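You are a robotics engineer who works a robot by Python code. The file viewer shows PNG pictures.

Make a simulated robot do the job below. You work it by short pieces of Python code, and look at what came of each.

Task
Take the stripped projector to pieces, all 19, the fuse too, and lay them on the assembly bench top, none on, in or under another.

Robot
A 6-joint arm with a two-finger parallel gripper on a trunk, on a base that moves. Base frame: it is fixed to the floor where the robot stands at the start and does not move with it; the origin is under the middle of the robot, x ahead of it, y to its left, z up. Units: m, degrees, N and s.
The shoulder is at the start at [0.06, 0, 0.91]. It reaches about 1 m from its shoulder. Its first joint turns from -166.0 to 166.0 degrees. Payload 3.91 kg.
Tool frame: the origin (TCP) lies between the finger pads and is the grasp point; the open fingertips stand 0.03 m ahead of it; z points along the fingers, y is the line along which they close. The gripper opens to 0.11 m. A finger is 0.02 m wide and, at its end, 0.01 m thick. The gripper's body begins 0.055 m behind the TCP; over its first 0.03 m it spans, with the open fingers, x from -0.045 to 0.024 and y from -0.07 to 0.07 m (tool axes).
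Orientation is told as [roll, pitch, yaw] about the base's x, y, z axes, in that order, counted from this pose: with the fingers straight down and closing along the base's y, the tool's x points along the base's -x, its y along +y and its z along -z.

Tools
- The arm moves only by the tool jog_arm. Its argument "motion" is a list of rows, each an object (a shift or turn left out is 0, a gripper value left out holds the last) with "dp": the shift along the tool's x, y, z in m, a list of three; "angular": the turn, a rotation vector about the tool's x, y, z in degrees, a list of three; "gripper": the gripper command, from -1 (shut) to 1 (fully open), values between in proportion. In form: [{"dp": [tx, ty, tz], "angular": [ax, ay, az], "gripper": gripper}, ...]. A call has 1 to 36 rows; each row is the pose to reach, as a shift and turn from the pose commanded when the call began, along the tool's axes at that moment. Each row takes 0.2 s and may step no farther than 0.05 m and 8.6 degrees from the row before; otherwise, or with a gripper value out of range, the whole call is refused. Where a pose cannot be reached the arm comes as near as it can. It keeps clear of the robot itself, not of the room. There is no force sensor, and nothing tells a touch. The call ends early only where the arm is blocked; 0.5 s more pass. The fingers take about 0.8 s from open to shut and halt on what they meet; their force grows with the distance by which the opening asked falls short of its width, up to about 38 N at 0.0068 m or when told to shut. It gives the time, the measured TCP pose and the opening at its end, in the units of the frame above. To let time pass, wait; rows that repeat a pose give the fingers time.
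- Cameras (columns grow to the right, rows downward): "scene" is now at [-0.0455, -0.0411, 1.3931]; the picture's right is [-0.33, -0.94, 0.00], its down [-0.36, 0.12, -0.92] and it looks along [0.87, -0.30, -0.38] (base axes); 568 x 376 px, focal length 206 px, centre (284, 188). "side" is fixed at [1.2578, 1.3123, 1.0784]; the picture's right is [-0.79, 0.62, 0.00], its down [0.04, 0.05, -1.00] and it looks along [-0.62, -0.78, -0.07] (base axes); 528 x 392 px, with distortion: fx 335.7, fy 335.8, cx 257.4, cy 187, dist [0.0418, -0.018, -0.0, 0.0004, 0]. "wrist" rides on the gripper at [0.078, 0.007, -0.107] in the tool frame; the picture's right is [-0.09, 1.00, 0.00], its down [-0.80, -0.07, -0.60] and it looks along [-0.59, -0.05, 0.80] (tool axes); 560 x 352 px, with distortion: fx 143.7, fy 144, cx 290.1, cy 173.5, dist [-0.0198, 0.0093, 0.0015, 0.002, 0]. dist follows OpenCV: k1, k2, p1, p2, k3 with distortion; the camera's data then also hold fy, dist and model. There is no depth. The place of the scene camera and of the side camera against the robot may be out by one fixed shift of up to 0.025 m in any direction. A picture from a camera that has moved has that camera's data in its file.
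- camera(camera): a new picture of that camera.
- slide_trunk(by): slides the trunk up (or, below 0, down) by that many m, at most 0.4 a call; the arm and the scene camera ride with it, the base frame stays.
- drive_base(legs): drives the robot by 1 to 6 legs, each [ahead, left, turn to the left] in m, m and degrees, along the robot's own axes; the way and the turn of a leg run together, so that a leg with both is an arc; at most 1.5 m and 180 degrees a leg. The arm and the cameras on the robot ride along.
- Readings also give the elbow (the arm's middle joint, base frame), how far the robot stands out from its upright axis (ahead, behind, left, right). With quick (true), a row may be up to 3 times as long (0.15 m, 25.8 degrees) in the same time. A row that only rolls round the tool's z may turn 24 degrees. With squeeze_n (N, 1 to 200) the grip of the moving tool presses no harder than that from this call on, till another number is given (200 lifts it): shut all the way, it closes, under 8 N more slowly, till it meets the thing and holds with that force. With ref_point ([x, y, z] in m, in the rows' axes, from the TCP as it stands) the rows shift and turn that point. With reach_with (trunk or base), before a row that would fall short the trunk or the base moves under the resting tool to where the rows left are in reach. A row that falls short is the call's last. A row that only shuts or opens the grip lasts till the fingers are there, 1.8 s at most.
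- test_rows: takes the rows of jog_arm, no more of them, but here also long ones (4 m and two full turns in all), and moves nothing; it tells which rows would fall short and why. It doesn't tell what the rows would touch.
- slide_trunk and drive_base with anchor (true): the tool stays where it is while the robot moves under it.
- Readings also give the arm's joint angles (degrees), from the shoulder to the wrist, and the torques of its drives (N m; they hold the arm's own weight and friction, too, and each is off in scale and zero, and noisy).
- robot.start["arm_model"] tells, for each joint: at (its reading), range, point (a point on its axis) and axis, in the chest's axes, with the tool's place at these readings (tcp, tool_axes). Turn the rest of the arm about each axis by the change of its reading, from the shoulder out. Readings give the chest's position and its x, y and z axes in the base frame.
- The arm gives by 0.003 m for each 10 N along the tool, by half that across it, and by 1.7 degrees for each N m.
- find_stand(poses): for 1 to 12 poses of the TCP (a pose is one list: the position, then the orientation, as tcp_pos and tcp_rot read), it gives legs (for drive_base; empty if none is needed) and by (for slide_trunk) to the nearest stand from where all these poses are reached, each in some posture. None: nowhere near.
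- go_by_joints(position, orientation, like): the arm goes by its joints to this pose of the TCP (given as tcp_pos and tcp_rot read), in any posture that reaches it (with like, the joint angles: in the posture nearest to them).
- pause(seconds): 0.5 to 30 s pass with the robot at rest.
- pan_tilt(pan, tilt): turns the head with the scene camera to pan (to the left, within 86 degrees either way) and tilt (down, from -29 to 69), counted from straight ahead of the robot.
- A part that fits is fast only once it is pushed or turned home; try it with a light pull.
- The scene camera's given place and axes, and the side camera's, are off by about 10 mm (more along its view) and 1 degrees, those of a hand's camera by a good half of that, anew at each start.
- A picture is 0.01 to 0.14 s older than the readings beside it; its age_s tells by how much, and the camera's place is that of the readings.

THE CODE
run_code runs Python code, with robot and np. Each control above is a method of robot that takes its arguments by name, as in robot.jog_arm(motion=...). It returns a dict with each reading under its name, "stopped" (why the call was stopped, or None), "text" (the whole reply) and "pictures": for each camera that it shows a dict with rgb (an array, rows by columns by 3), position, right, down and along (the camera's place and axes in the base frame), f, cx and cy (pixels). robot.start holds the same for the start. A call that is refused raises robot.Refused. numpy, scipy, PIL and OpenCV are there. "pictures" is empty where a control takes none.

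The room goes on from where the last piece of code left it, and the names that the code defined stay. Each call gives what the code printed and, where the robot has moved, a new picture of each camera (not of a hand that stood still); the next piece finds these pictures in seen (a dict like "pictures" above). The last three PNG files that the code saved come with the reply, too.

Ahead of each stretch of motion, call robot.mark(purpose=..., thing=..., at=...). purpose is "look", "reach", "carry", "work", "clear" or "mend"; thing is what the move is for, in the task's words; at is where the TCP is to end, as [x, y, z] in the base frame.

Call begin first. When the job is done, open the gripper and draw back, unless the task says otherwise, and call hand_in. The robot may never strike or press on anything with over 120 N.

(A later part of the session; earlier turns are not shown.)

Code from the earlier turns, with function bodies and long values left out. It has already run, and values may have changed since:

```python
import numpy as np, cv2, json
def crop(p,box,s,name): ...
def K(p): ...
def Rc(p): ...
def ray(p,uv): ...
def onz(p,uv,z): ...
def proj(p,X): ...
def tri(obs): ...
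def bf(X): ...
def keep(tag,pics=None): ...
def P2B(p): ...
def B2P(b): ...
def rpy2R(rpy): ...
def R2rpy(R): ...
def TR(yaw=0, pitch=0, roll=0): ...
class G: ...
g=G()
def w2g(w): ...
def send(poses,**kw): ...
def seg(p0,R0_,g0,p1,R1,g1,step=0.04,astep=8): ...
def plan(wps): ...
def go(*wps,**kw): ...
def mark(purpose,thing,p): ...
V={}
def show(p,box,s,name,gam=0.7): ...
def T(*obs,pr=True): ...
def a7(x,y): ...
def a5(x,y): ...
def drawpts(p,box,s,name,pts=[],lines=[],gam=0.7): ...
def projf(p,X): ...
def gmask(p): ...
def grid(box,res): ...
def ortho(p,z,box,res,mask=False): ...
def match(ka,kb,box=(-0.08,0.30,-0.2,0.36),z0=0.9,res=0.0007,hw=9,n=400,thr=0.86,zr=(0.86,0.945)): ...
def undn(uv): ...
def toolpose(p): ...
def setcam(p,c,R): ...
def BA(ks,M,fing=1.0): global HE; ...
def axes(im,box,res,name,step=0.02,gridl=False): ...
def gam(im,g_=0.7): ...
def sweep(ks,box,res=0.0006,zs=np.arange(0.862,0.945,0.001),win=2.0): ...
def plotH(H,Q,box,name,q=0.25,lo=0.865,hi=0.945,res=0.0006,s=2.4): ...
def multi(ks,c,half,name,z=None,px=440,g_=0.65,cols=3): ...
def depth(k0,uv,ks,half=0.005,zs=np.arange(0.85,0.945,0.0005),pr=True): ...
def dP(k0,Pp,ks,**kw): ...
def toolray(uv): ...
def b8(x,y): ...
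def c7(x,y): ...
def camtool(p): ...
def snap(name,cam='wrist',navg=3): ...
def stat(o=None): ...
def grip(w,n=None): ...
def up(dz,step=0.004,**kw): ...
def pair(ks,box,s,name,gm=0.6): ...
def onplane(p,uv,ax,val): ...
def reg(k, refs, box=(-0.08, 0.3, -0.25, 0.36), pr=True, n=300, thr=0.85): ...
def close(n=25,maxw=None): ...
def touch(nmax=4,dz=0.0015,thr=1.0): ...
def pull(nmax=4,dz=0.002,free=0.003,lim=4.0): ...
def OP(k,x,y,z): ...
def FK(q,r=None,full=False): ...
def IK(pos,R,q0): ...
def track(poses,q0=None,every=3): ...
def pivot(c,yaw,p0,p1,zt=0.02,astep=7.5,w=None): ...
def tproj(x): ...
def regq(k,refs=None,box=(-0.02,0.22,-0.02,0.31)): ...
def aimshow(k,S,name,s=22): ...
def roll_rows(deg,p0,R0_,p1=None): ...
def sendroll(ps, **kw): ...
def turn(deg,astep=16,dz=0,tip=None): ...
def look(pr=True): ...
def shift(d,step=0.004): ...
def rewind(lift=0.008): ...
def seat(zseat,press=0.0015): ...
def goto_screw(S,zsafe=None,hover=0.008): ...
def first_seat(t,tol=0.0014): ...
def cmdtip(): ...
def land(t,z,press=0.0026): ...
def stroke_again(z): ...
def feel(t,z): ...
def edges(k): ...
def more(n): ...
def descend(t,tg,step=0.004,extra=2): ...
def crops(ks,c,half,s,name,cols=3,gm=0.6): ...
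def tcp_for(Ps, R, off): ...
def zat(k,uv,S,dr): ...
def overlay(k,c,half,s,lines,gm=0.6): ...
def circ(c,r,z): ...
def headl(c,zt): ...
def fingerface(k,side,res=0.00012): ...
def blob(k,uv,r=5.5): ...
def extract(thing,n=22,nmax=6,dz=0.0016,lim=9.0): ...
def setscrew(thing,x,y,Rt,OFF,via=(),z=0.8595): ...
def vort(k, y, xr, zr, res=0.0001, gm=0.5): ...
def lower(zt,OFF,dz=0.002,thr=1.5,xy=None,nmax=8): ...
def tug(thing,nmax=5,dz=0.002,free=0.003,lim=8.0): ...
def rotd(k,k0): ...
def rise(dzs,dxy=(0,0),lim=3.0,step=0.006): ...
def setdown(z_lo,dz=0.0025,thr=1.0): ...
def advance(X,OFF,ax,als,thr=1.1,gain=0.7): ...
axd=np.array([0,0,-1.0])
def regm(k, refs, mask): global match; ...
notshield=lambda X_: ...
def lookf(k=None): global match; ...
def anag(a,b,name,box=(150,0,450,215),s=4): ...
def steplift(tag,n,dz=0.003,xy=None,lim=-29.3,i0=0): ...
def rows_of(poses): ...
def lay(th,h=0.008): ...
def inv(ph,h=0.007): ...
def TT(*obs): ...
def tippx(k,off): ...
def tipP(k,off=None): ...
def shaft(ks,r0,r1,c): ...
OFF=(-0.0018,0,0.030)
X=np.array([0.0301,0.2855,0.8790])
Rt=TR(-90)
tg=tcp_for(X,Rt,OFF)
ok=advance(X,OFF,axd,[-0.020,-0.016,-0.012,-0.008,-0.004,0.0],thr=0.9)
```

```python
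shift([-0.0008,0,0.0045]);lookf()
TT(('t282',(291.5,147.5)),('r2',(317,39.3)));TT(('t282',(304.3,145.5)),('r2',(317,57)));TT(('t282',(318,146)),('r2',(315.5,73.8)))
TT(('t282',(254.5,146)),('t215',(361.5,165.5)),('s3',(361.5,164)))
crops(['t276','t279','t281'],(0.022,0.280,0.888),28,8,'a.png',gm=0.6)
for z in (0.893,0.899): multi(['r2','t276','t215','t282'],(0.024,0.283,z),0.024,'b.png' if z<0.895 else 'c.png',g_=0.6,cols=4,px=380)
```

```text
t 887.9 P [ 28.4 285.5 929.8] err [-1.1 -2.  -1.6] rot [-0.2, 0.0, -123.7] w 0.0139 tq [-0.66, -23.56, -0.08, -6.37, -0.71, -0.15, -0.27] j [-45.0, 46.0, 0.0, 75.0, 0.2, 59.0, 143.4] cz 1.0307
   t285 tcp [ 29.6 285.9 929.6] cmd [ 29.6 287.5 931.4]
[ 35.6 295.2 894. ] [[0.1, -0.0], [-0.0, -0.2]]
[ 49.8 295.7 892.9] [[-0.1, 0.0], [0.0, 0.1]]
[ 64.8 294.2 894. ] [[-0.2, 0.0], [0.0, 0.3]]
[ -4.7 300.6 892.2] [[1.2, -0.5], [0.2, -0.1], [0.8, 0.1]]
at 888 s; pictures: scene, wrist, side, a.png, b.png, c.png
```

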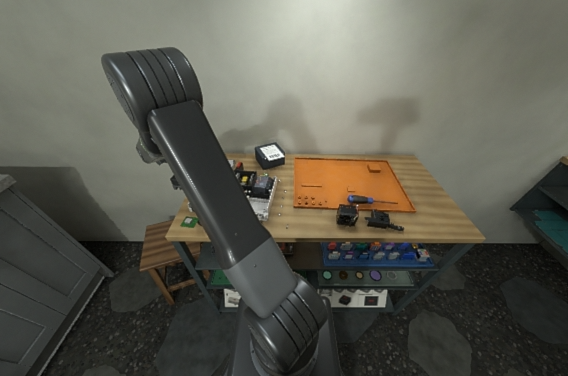

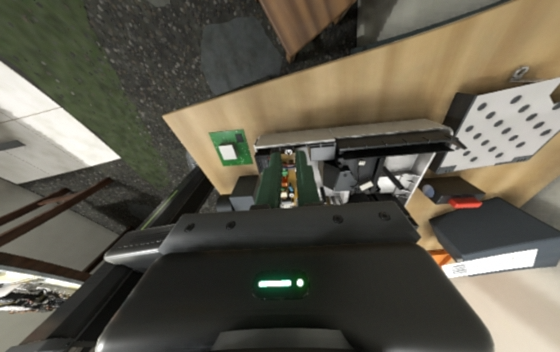

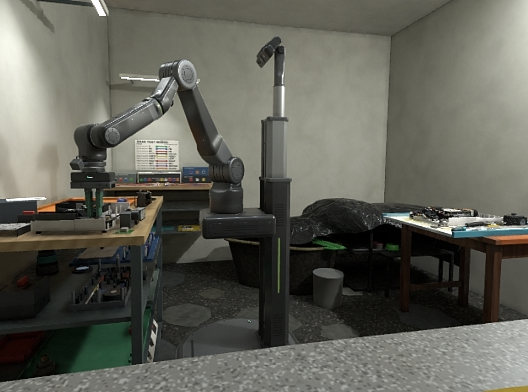

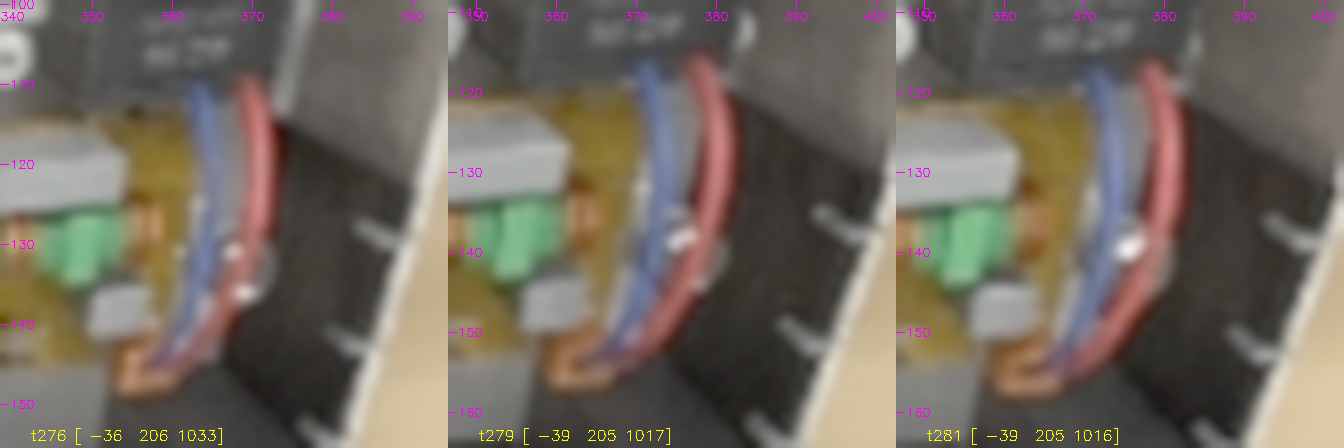

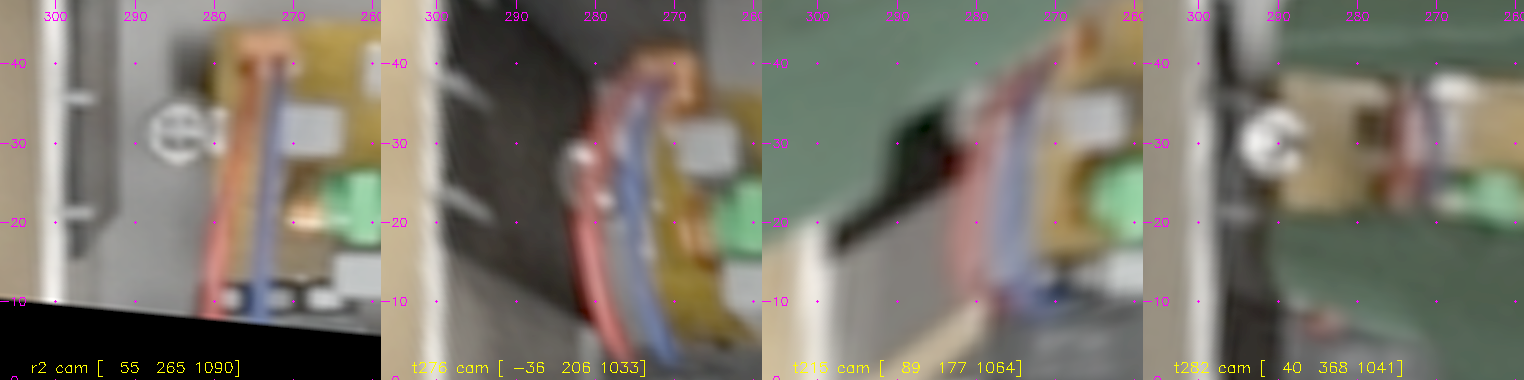

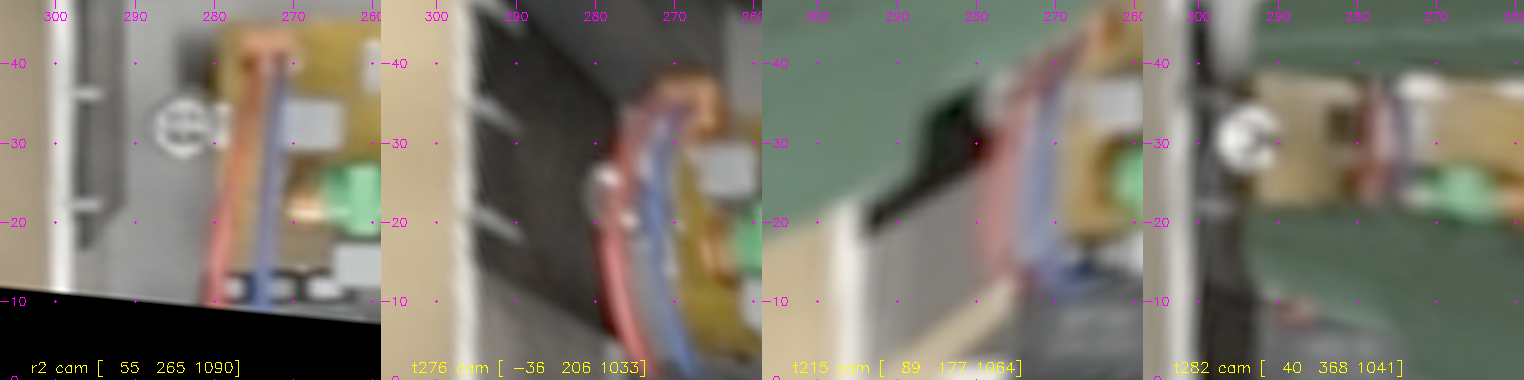

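```python
OFF=(0.0019,0,0.030)
shift([0,-0.0022,0.0008]);lookf()
ok=advance(X,OFF,axd,[-0.0195,-0.0165,-0.012,-0.008,-0.004,0.0],thr=0.9);print(ok)
show(V[g.k],(245,125,335,195),12,'a.png')
```

```text
t 888.4 P [ 29.  282.9 930.6] err [-0.6 -2.4 -1.6] rot [-0.2, 0.0, -123.7] w 0.0139 tq [-0.44, -23.69, -0.03, -6.28, -0.61, -0.12, -0.27] j [-44.8, 45.9, 0.0, 75.3, 0.2, 58.9, 143.3] cz 1.0307
   t286 tcp [ 30.2 283.4 929.7] cmd [ 29.6 285.3 932.2]
t 889.0 P [ 27.5 284.4 929.4] err [-1.8 -1.1 -1.5] rot [-0.2, 0.0, -123.7] w 0.0139 tq [-0.75, -23.55, -0.02, -6.77, -0.71, -0.09, -0.2] j [-44.9, 46.0, 0.0, 75.2, 0.2, 58.8, 143.4] cz 1.0307
   t287 tcp [ 29.4 285.  928.9] cmd [ 29.3 285.5 930.9]
   lat [-0.3  1.5  0. ] along -19.9
t 889.6 P [ 28.2 282.3 927.4] err [-1.3 -2.2 -0.1] rot [-0.1, 0.1, -123.7] w 0.0139 tq [-0.88, -20.51, -0.02, -5.51, -0.52, -0.01, -0.19] j [-44.8, 46.1, 0.0, 75.3, 0.2, 58.5, 143.3] cz 1.0308
   t288 tcp [ 29.8 283.7 926.7] cmd [ 29.5 284.4 927.5]
   lat [0.  0.2 0. ] along -17.7
t 890.4 P [ 25.3 284.3 925.8] err [-4.2  0.   4. ] rot [-0.4, 0.1, -123.8] w 0.0147 tq [1.55, -14.75, -0.06, -3.43, -0.88, -0.67, -0.25] j [-44.8, 46.4, 0.0, 75.3, 0.6, 58.5, 143.2] cz 1.0296
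   t289 tcp [ 27.8 284.5 925. ] cmd [ 29.5 284.3 921.8]
   lat [-2.2  0.9  0. ] along -16.0
   contact
False
at 890 s; pictures: scene, wrist, side, a.png
```

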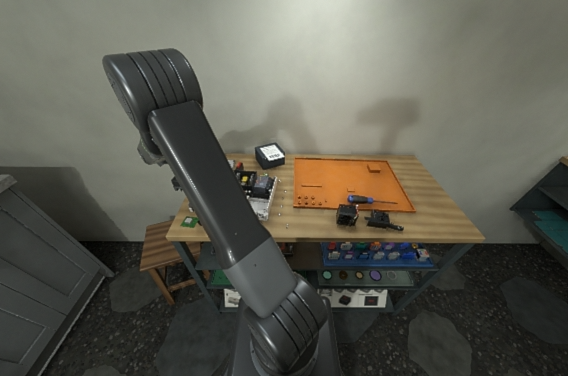

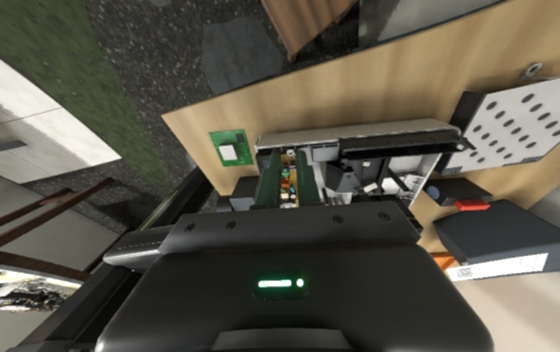

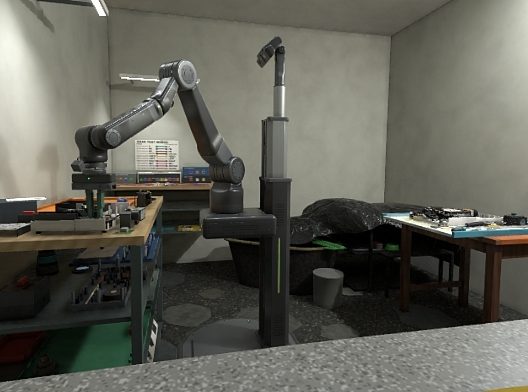

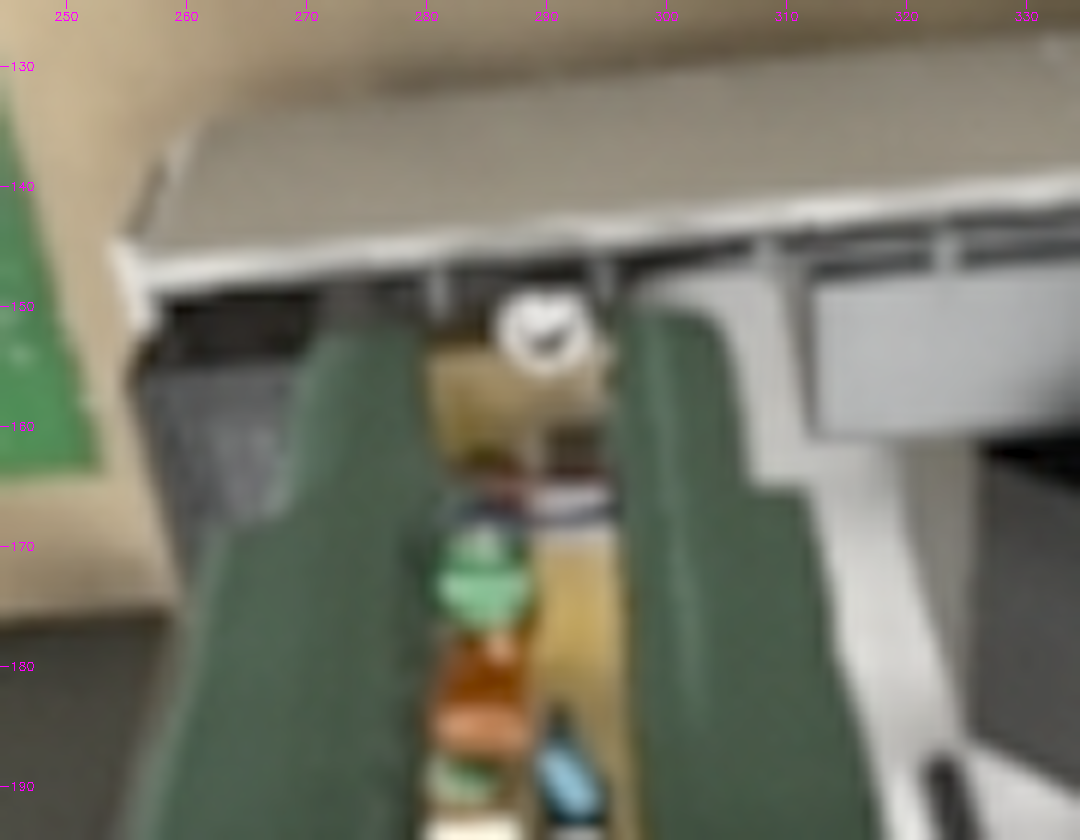

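```python
mark('reach','mains board',(0.027,0.240,0.945))
shift([0,0,0.018],step=0.007);lookf()
multi(['t276','t279','w3'],(0.020,0.236,0.890),(0.035,0.055),'a.png',g_=0.65,px=520)
multi(['t215','s0','t148'],(0.020,0.236,0.890),(0.035,0.055),'b.png',g_=0.65,px=520)
show(V['t279'],(255,85,400,165),9,'c.png',gam=0.6)
```

```text
t 891.5 P [ 28.9 282.  939.4] err [-0.6 -2.3 -0.4] rot [-0.1, 0.0, -123.7] w 0.0139 tq [-0.98, -23.56, -0.18, -6.14, -0.74, -0.15, -0.2] j [-44.6, 45.2, 0.0, 74.8, 0.2, 60.0, 143.1] cz 1.03
   t290 tcp [ 31.5 283.1 938.3] cmd [ 29.5 284.3 939.8]
at 891 s; pictures: scene, wrist, side, a.png, b.png, c.png
```

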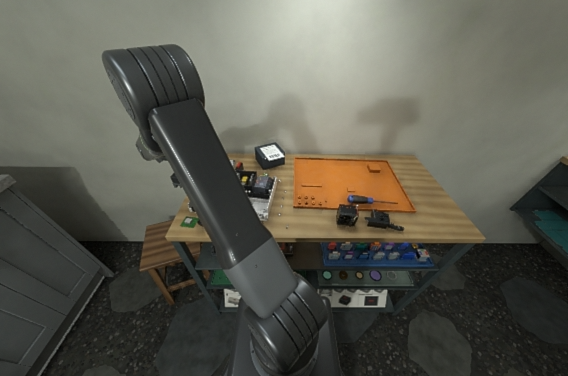

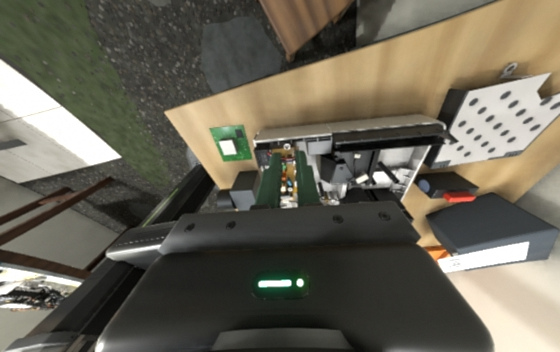

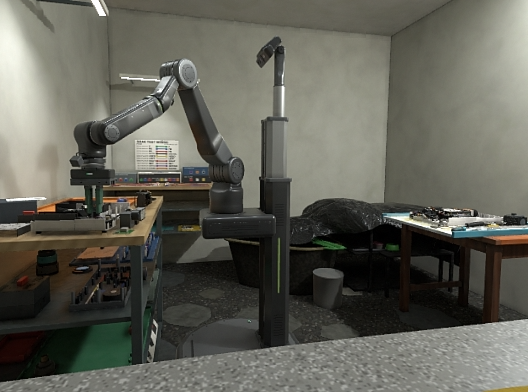

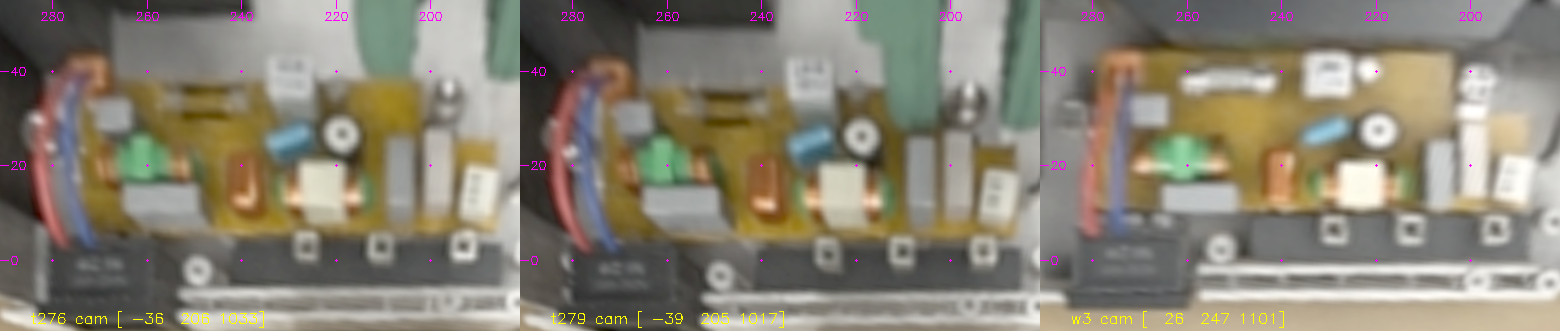

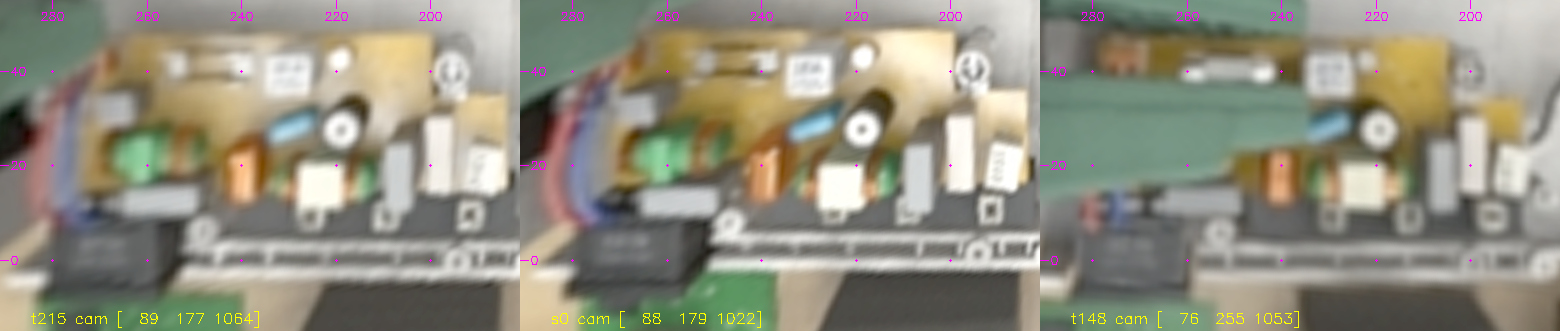

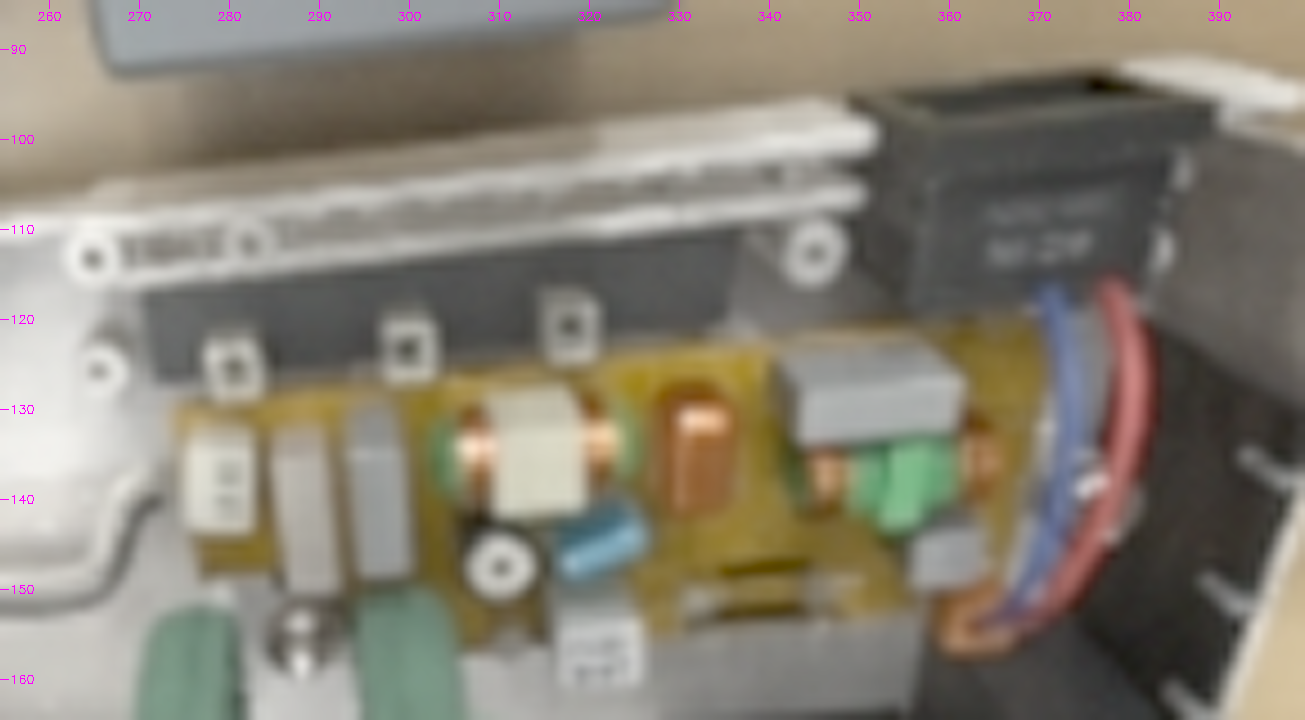

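```python
print('relay');TT(('t279',(321,157)),('t215',(335,117.3)),('r2',(254.7,51.5)))
print('choke');TT(('t279',(314.5,136.5)),('t215',(356.3,109.5)))
print('clip');TT(('t279',(300,123.2)),('t215',(365,95)))
print('boss');TT(('t279',(345,112.5)),('t215',(360.3,130)))
print('xcap');TT(('t279',(352,130.5)),('t215',(354.3,137)))
print('cap');TT(('t279',(310.2,147.5)),('t215',(346,106.3)),('r2',(242.3,38.5)))
print('inlet');TT(('t279',(371,110)),('t215',(362,143.5)))
multi(['t279','t215','w3'],(0.020,0.236,0.880),(0.035,0.055),'a.png',g_=0.65,px=520)
```

```text
relay
[ 38.7 229.8 889. ] [[0.0, 0.1], [0.3, -0.3], [0.3, 0.2]]
choke
[ 15.5 223.2 889.5] [[0.2, 0.0], [0.0, -0.2]]
clip
[  4.7 210.7 880.6] [[0.0, 0.0], [0.0, -0.0]]
boss
[  0.3 253.4 876.7] [[0.2, 0.0], [0.0, -0.1]]
xcap
[ 12.7 256.6 890.6] [[-0.1, -0.0], [-0.0, 0.0]]
cap
[ 27.2 219.  888.1] [[0.0, 0.0], [0.2, -0.1], [0.1, 0.2]]
inlet
[ -2.1 271.1 884.9] [[-1.8, -0.0], [0.0, 1.1]]
at 891 s; pictures: a.png
```

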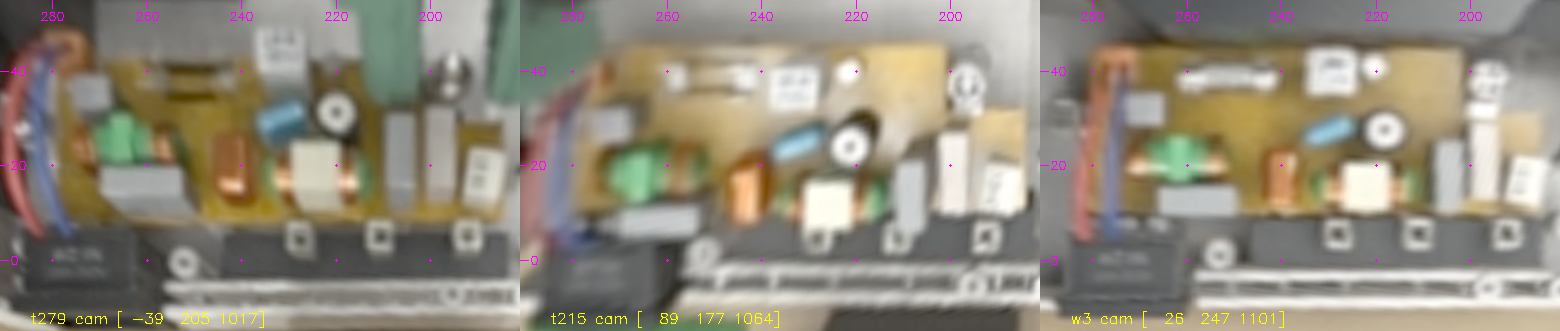

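```python
OFF=(0,0,0.030);X=np.array([0.0271,0.2290,0.8815]);tg=X+[0,0,0.03]
mark('reach','mains board',tg)
go({'p':(0.029,0.262,0.942),'w':0.03},{'p':tg+[0.0005,0.0015,0.021],'w':0.039,'step':0.02});lookf()
ok=advance(X,OFF,axd,[-0.010,-0.004,0.0],thr=0.9);print(ok)
show(V[g.k],(235,115,345,195),10,'a.png')
```

```text
t 892.6 P [ 26.1 230.1 931.2] err [-1.5 -0.4 -1.3] rot [-0.1, 0.0, -123.7] w 0.039 tq [-1.11, -21.0, 0.03, -6.32, -0.77, -0.01, -0.2] j [-41.3, 41.9, 0.0, 82.8, 0.2, 55.3, 139.7] cz 1.03
   t291 tcp [ 28.6 229.3 930.5] cmd [ 27.6 230.5 932.5]
t 893.5 P [ 25.4 229.  920.7] err [-1.2 -1.2 -2.8] rot [-0.1, -0.1, -123.7] w 0.039 tq [-0.15, -21.9, 0.19, -5.86, -0.66, -0.1, -0.29] j [-41.5, 42.7, 0.0, 83.3, 0.2, 54.1, 139.9] cz 1.03
   t292 tcp [ 27.2 229.8 920.7] cmd [ 26.6 230.3 923.5]
   lat [-0.   0.7  0. ] along -9.2
t 894.3 P [ 26.5 228.2 916.1] err [-0.2 -1.6 -2.1] rot [-0.2, -0.1, -123.7] w 0.039 tq [-0.19, -22.09, -0.11, -5.49, -0.54, -0.09, -0.28] j [-41.4, 43.1, 0.0, 83.6, 0.2, 53.5, 139.8] cz 1.03
   t293 tcp [ 27.2 228.4 916. ] cmd [ 26.7 229.8 918.2]
   lat [ 0.  -0.7  0. ] along -4.5
t 895.2 P [ 26.9 228.6 911.4] err [ 0.2 -1.7 -2.4] rot [-0.1, -0.1, -123.7] w 0.039 tq [-0.44, -21.69, -0.17, -5.97, -0.66, -0.06, -0.28] j [-41.5, 43.6, 0.0, 83.6, 0.2, 53.0, 139.9] cz 1.03
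   t294 tcp [ 27.4 229.6 911.9] cmd [ 26.7 230.2 913.8]
   lat [0.2 0.6 0. ] along -0.4
True
at 895 s; pictures: scene, wrist, side, a.png
```

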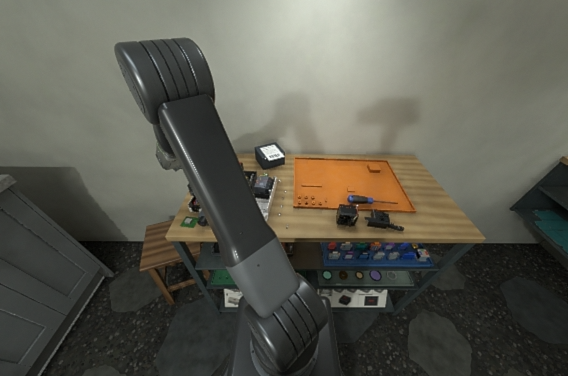

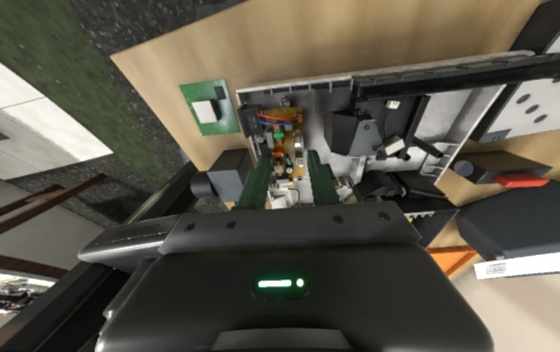

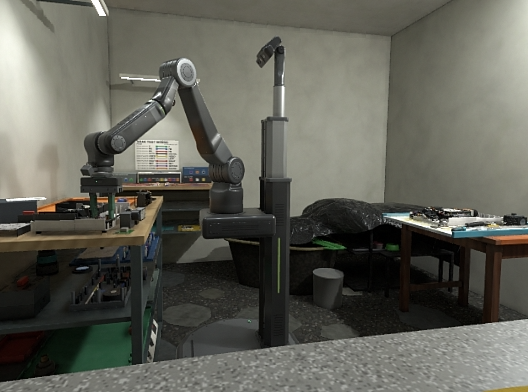

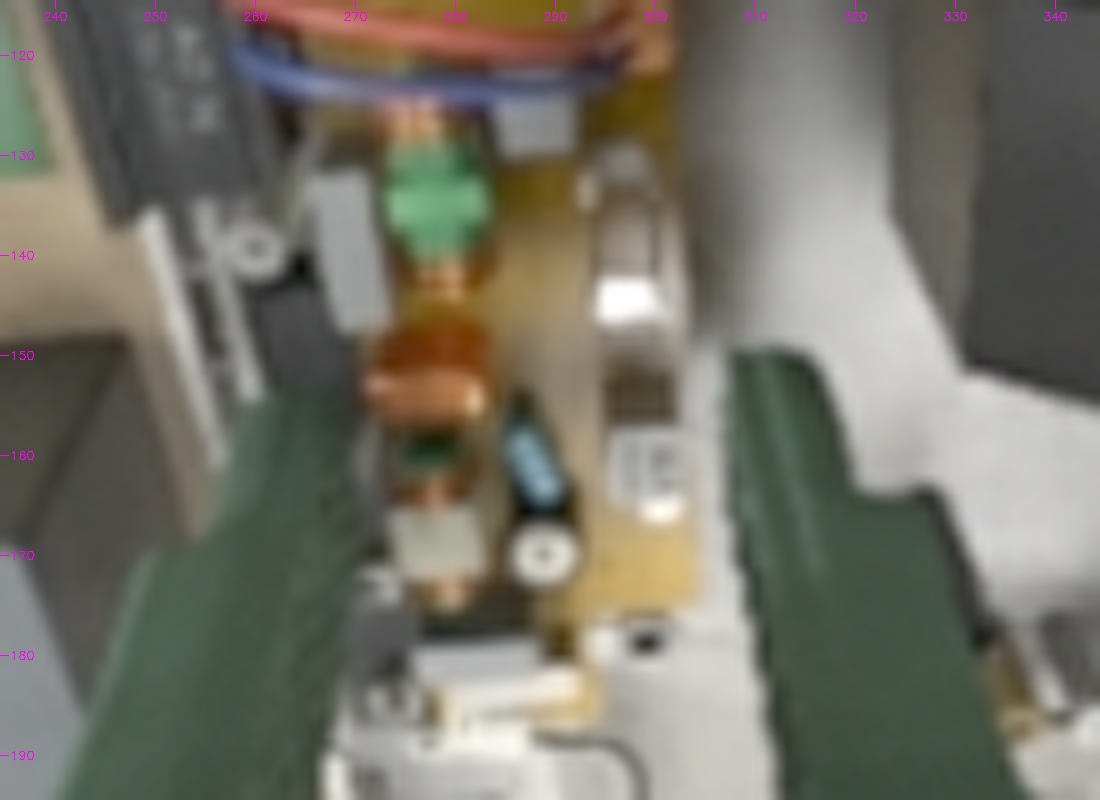

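```python
shift([0,0,-0.0008]);close(200);lookf('x0');snap('x0s','side',4)
mark('work','mains board',B2P(g.pos)+[0,0,0.03])
z0=g.r['tcp_pos'][2];q0=g.r['joint torques'][1]
for i in range(3):
    up(0.0015)
    if g.r['tcp_pos'][2]-z0>0.0018 or q0-g.r['joint torques'][1]>4.2: break
lookf('x1');snap('x1s','side',4)
anag('x0','x1','a.png',box=(210,70,370,205),s=7);anag('x0s','x1s','b.png',box=(0,180,140,250),s=9)
```

```text
t 895.5 P [ 26.9 228.4 911.5] err [ 0.3 -1.9 -1.5] rot [-0.1, -0.1, -123.7] w 0.039 tq [-0.21, -22.22, 0.0, -5.71, -0.58, -0.09, -0.25] j [-41.4, 43.6, 0.0, 83.6, 0.2, 53.0, 139.9] cz 1.03
t 896.3 P [ 26.3 228.6 911.4] err [-0.4 -1.7 -1.6] rot [0.2, 0.0, -123.7] w 0.0311 tq [-0.94, -21.98, -0.08, -5.62, -0.59, 0.05, -0.28] j [-41.6, 43.5, 0.0, 83.9, -0.3, 52.4, 140.4] cz 1.03
   x0 tcp [ 27.  229.9 911.7] cmd [ 26.7 230.2 913. ]
t 896.7 P [ 26.3 228.6 911.4] err [-0.4 -1.7 -3.1] rot [0.2, 0.0, -123.7] w 0.0311 tq [-0.99, -23.79, 0.06, -6.04, -0.76, 0.09, -0.17] j [-41.6, 43.4, 0.0, 84.0, -0.3, 52.5, 140.4] cz 1.03
t 897.2 P [ 25.4 230.3 914.2] err [-1.3  0.1 -1.8] rot [0.2, 0.0, -123.7] w 0.0311 tq [-1.06, -22.02, 0.15, -6.34, -0.62, -0.1, -0.2] j [-41.7, 43.3, 0.0, 83.8, -0.3, 52.7, 140.5] cz 1.0301
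   x1 tcp [ 26.9 230.1 913.5] cmd [ 26.7 230.2 916. ]
at 897 s; pictures: scene, wrist, side, a.png, b.png
```

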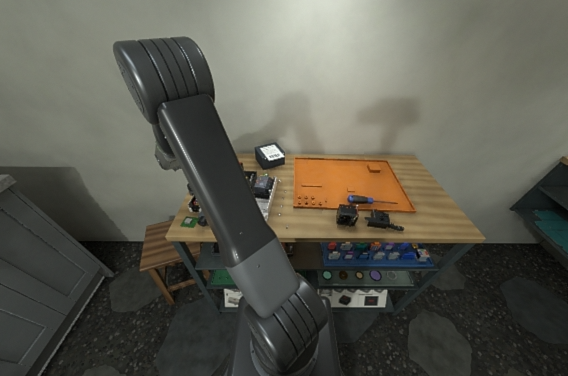

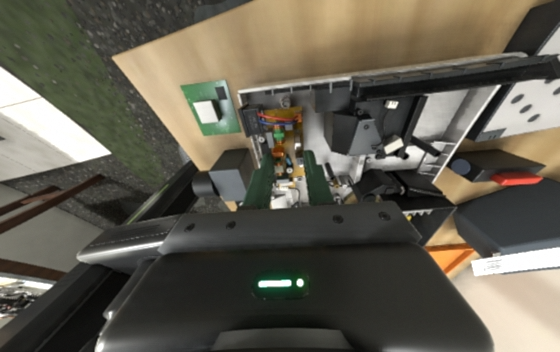

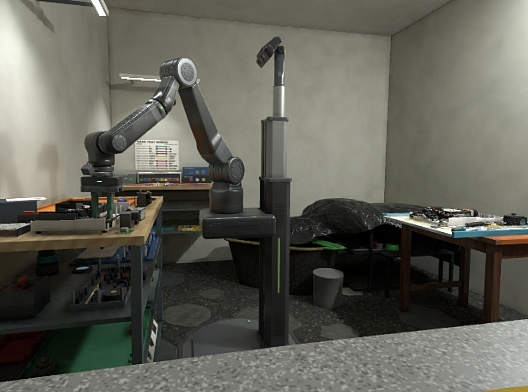

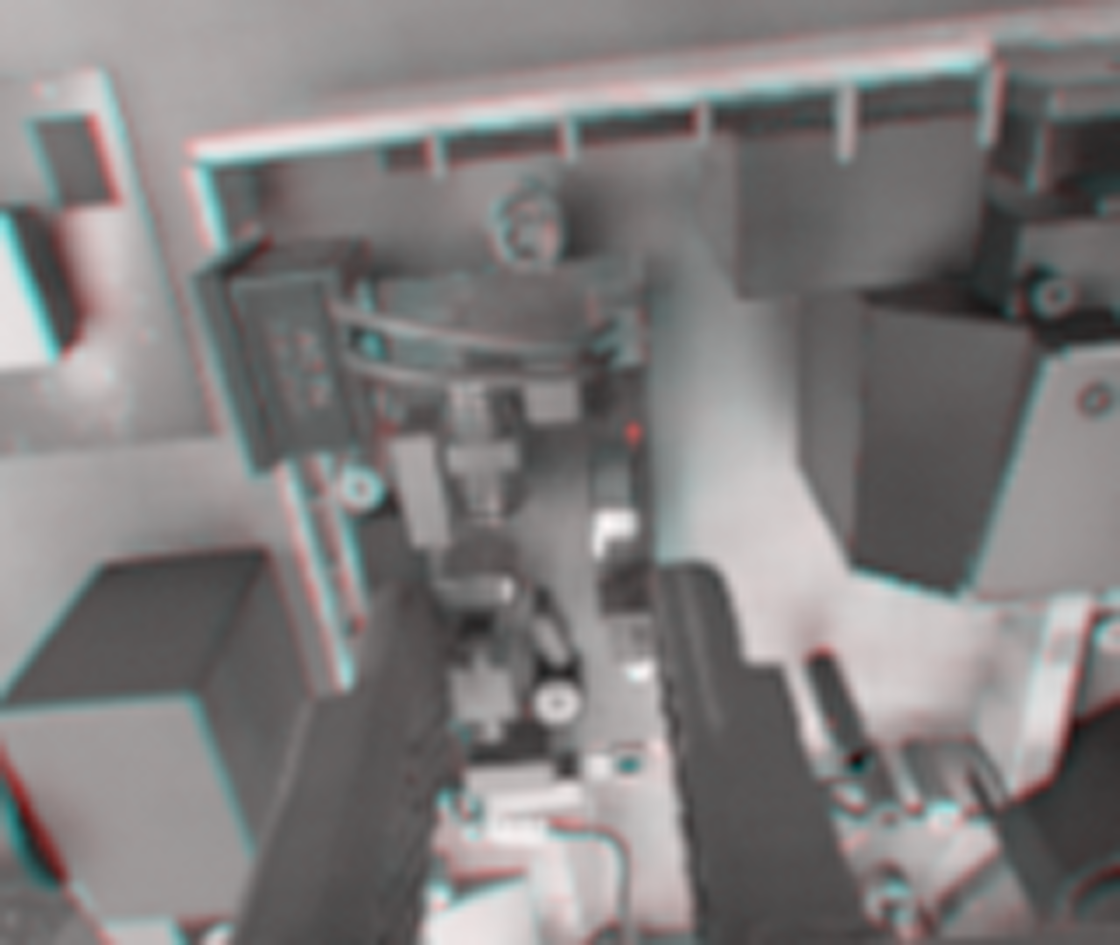

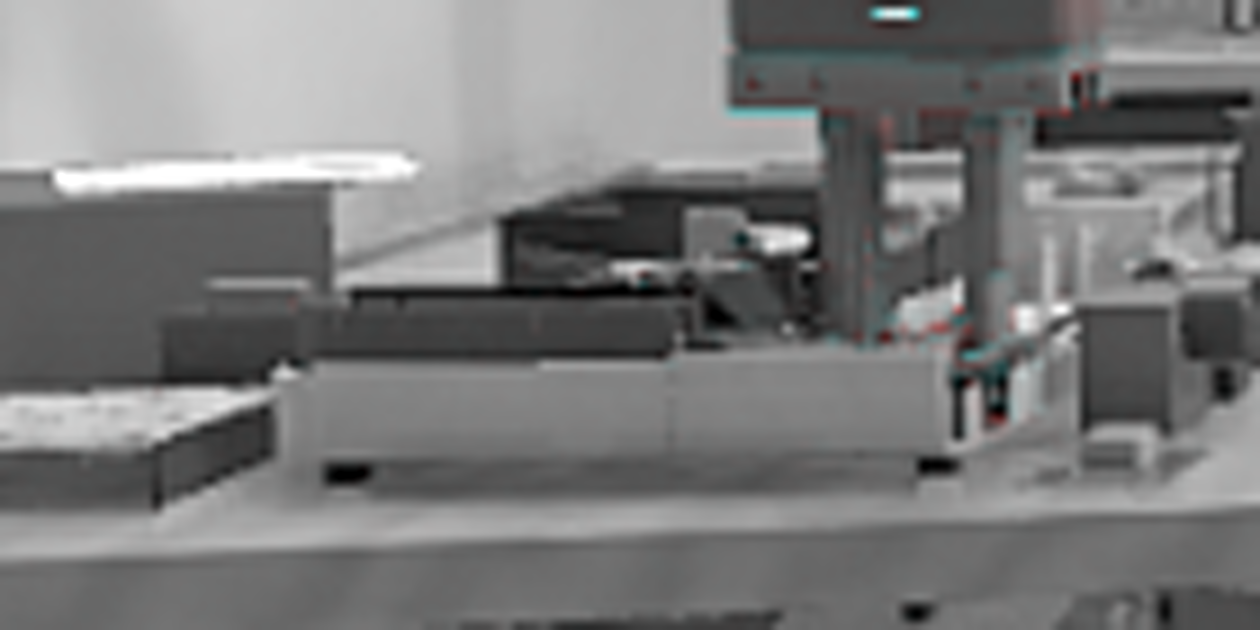

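```python
REF2=['r2','t215','t282','t291','t294','s3'];g.mask=lambda P_: (P_[0]>0.055 or P_[1]<0.175 or P_[1]>0.293)
steplift('y',2,dz=0.0018,xy=(0.027,0.2299),lim=-26.5)
if g.r['joint torques'][1]>-26.5: steplift('y',4,dz=0.003,xy=(0.027,0.2299),lim=-25.0,i0=2)
anag('x0',g.k,'a.png',box=(210,70,370,205),s=7);anag('x0s',g.k+'s','b.png',box=(0,180,140,250),s=9)
pair(['x0','x1',g.k],(235,90,315,135),6,'c.png')
```

```text
t 897.7 P [ 25.2 229.4 916.8] err [-1.5 -0.8 -1. ] rot [0.2, 0.0, -123.7] w 0.0311 tq [-0.49, -22.27, -0.12, -6.48, -0.55, 0.02, -0.28] j [-41.7, 43.1, 0.0, 83.8, -0.3, 53.0, 140.5] cz 1.03
   y0 tcp [ 26.8 230.5 915.9] cmd [ 26.7 230.1 917.8]
t 898.3 P [ 25.2 228.9 917.9] err [-1.6 -0.9 -1.7] rot [0.2, 0.0, -123.7] w 0.0311 tq [-0.37, -22.45, -0.08, -5.89, -0.64, 0.06, -0.31] j [-41.6, 42.9, 0.0, 83.9, -0.3, 53.0, 140.3] cz 1.03
   y1 tcp [ 26.9 228.8 917.1] cmd [ 26.9 229.8 919.6]
t 898.9 P [ 25.  229.  921.6] err [-1.9 -1.4 -1. ] rot [0.2, 0.0, -123.7] w 0.0311 tq [0.07, -21.48, -0.09, -6.39, -0.68, -0.07, -0.26] j [-41.6, 42.6, 0.0, 83.5, -0.3, 53.7, 140.3] cz 1.03
   y2 tcp [ 27.7 229.9 920.9] cmd [ 26.9 230.4 922.6]
t 899.9 P [ 24.7 229.2 925. ] err [-1.8 -1.3 -0.6] rot [0.2, 0.0, -123.7] w 0.0311 tq [-0.52, -21.46, -0.11, -6.39, -0.65, 0.03, -0.27] j [-41.7, 42.2, 0.0, 83.7, -0.3, 53.9, 140.4] cz 1.03
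   y3 tcp [ 26.3 229.5 924. ] cmd [ 26.5 230.5 925.6]
t 900.5 P [ 25.3 230.1 928.6] err [-1.7 -0.7  0. ] rot [0.2, 0.0, -123.7] w 0.0311 tq [-1.22, -21.65, -0.19, -6.13, -0.79, -0.04, -0.22] j [-41.7, 42.0, 0.0, 83.4, -0.3, 54.5, 140.4] cz 1.03
   y4 tcp [ 26.8 229.9 927.9] cmd [ 27.  230.7 928.6]
t 901.1 P [ 25.  231.6 931.7] err [-2.1  0.9  0.1] rot [0.2, 0.0, -123.7] w 0.0311 tq [-1.2, -22.11, -0.21, -6.04, -0.74, -0.12, -0.2] j [-41.8, 41.8, 0.0, 83.1, -0.3, 54.9, 140.5] cz 1.03
   y5 tcp [ 26.8 231.4 930.5] cmd [ 27.1 230.7 931.6]
at 901 s; pictures: scene, wrist, side, a.png, b.png, c.png
```

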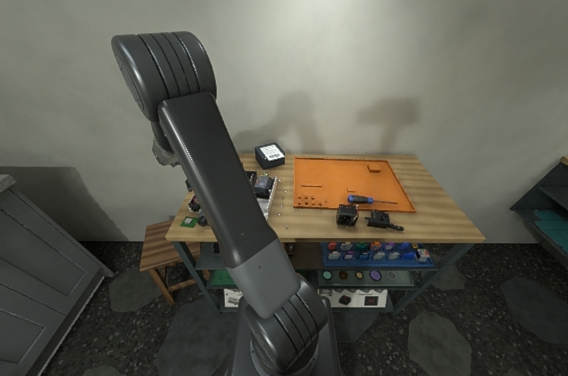

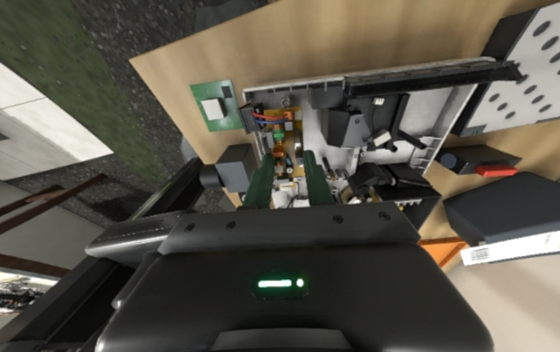

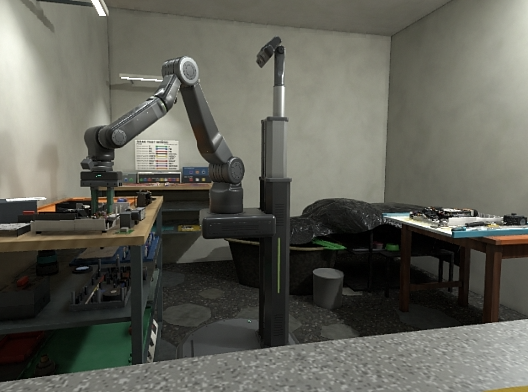

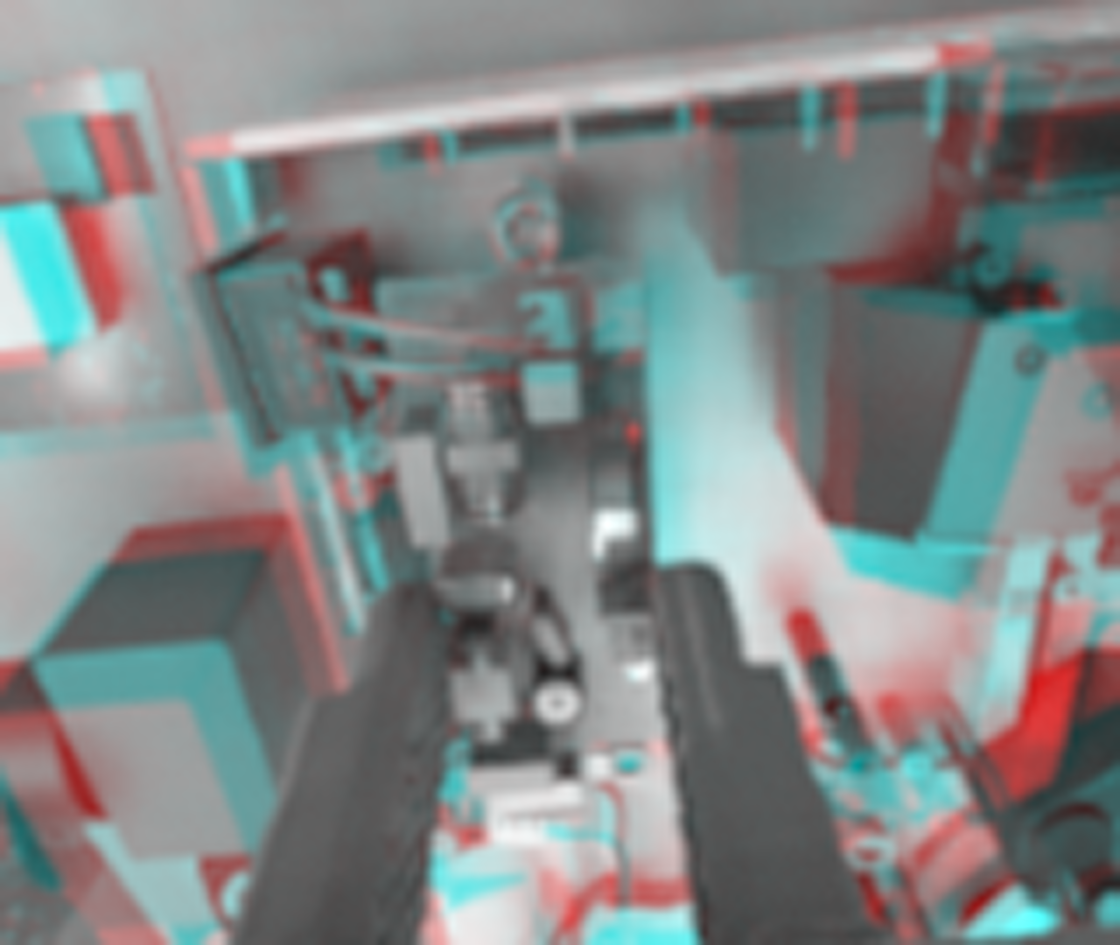

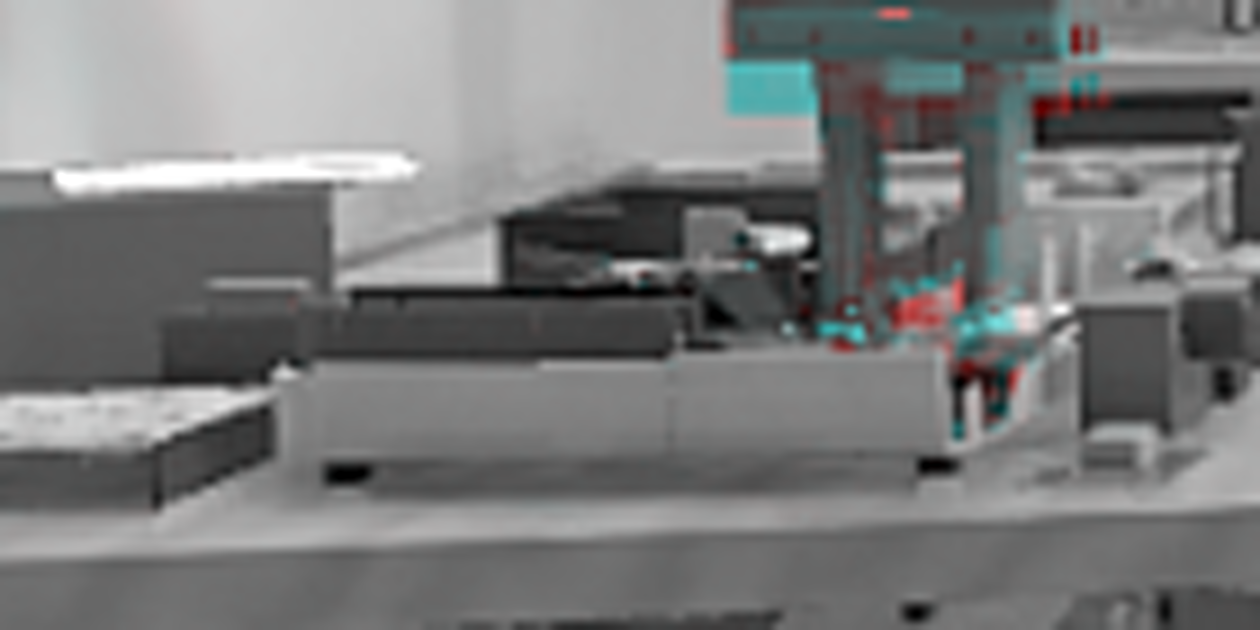

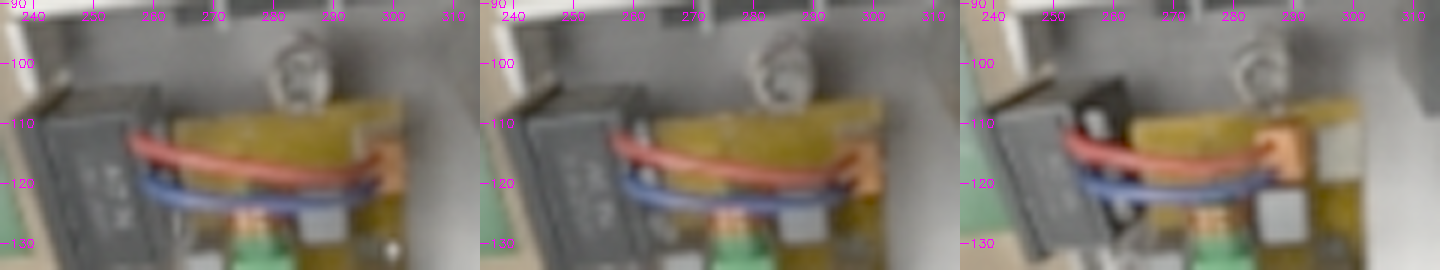

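```python
mark('mend','mains inlet',(0.027,0.2299,0.9117))
t=B2P(camtool(V[g.k])[0]);ks=[]
for zt in (0.926,0.921,0.917,0.914,0.9117):
    d=np.r_[np.clip(0.7*(np.array([0.027,0.2299])-t[:2]),-0.001,0.001),zt-t[2]]
    shift(d,step=0.003);t=lookf();ks.append(g.k)
    if g.r['joint torques'][1]>-20.0: print('contact');break
pair(['x0',ks[1],ks[-1]],(235,90,315,135),6,'a.png')
```

```text
t 901.9 P [ 25.6 228.2 926.9] err [-1.6 -1.5 -0.1] rot [0.2, 0.0, -123.7] w 0.0311 tq [-0.49, -22.48, -0.34, -5.96, -0.67, -0.11, -0.25] j [-41.6, 42.2, 0.0, 83.4, -0.3, 54.3, 140.3] cz 1.03
   t303 tcp [ 27.7 229.7 926.3] cmd [ 27.2 229.7 927. ]
t 902.8 P [ 23.7 229.8 920.5] err [-3.  -0.1 -1.3] rot [0.2, 0.0, -123.7] w 0.0311 tq [-0.13, -21.68, -0.12, -6.3, -0.59, -0.07, -0.27] j [-41.7, 42.6, 0.0, 83.8, -0.3, 53.5, 140.4] cz 1.03
   t304 tcp [ 26.1 229.9 920.4] cmd [ 26.7 229.9 921.8]
t 903.5 P [ 25.5 229.4 917.8] err [-1.8 -0.5 -0.6] rot [0.2, 0.0, -123.7] w 0.0311 tq [-0.78, -22.57, -0.27, -6.16, -0.7, -0.12, -0.26] j [-41.6, 43.0, 0.0, 83.8, -0.3, 53.1, 140.3] cz 1.03
   t305 tcp [ 27.4 229.4 917.1] cmd [ 27.4 229.9 918.4]
t 904.0 P [ 24.7 228.2 914.5] err [-2.4 -2.  -0.8] rot [0.2, -0.1, -123.7] w 0.0311 tq [0.13, -22.91, -0.16, -5.85, -0.58, -0.13, -0.29] j [-41.6, 43.2, 0.0, 83.9, -0.3, 52.8, 140.3] cz 1.03
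   t306 tcp [ 27.1 229.5 914.5] cmd [ 27.1 230.2 915.3]
t 904.6 P [ 25.5 229.7 912.3] err [-1.5 -0.8 -0.2] rot [0.3, 0.1, -123.7] w 0.0311 tq [-1.14, -22.1, -0.09, -6.03, -0.4, -0.39, -0.2] j [-41.6, 43.5, 0.0, 84.0, -0.3, 52.3, 140.3] cz 1.0301
   t307 tcp [ 26.9 229.8 912.2] cmd [ 27.  230.5 912.5]
at 905 s; pictures: scene, wrist, side, a.png
```

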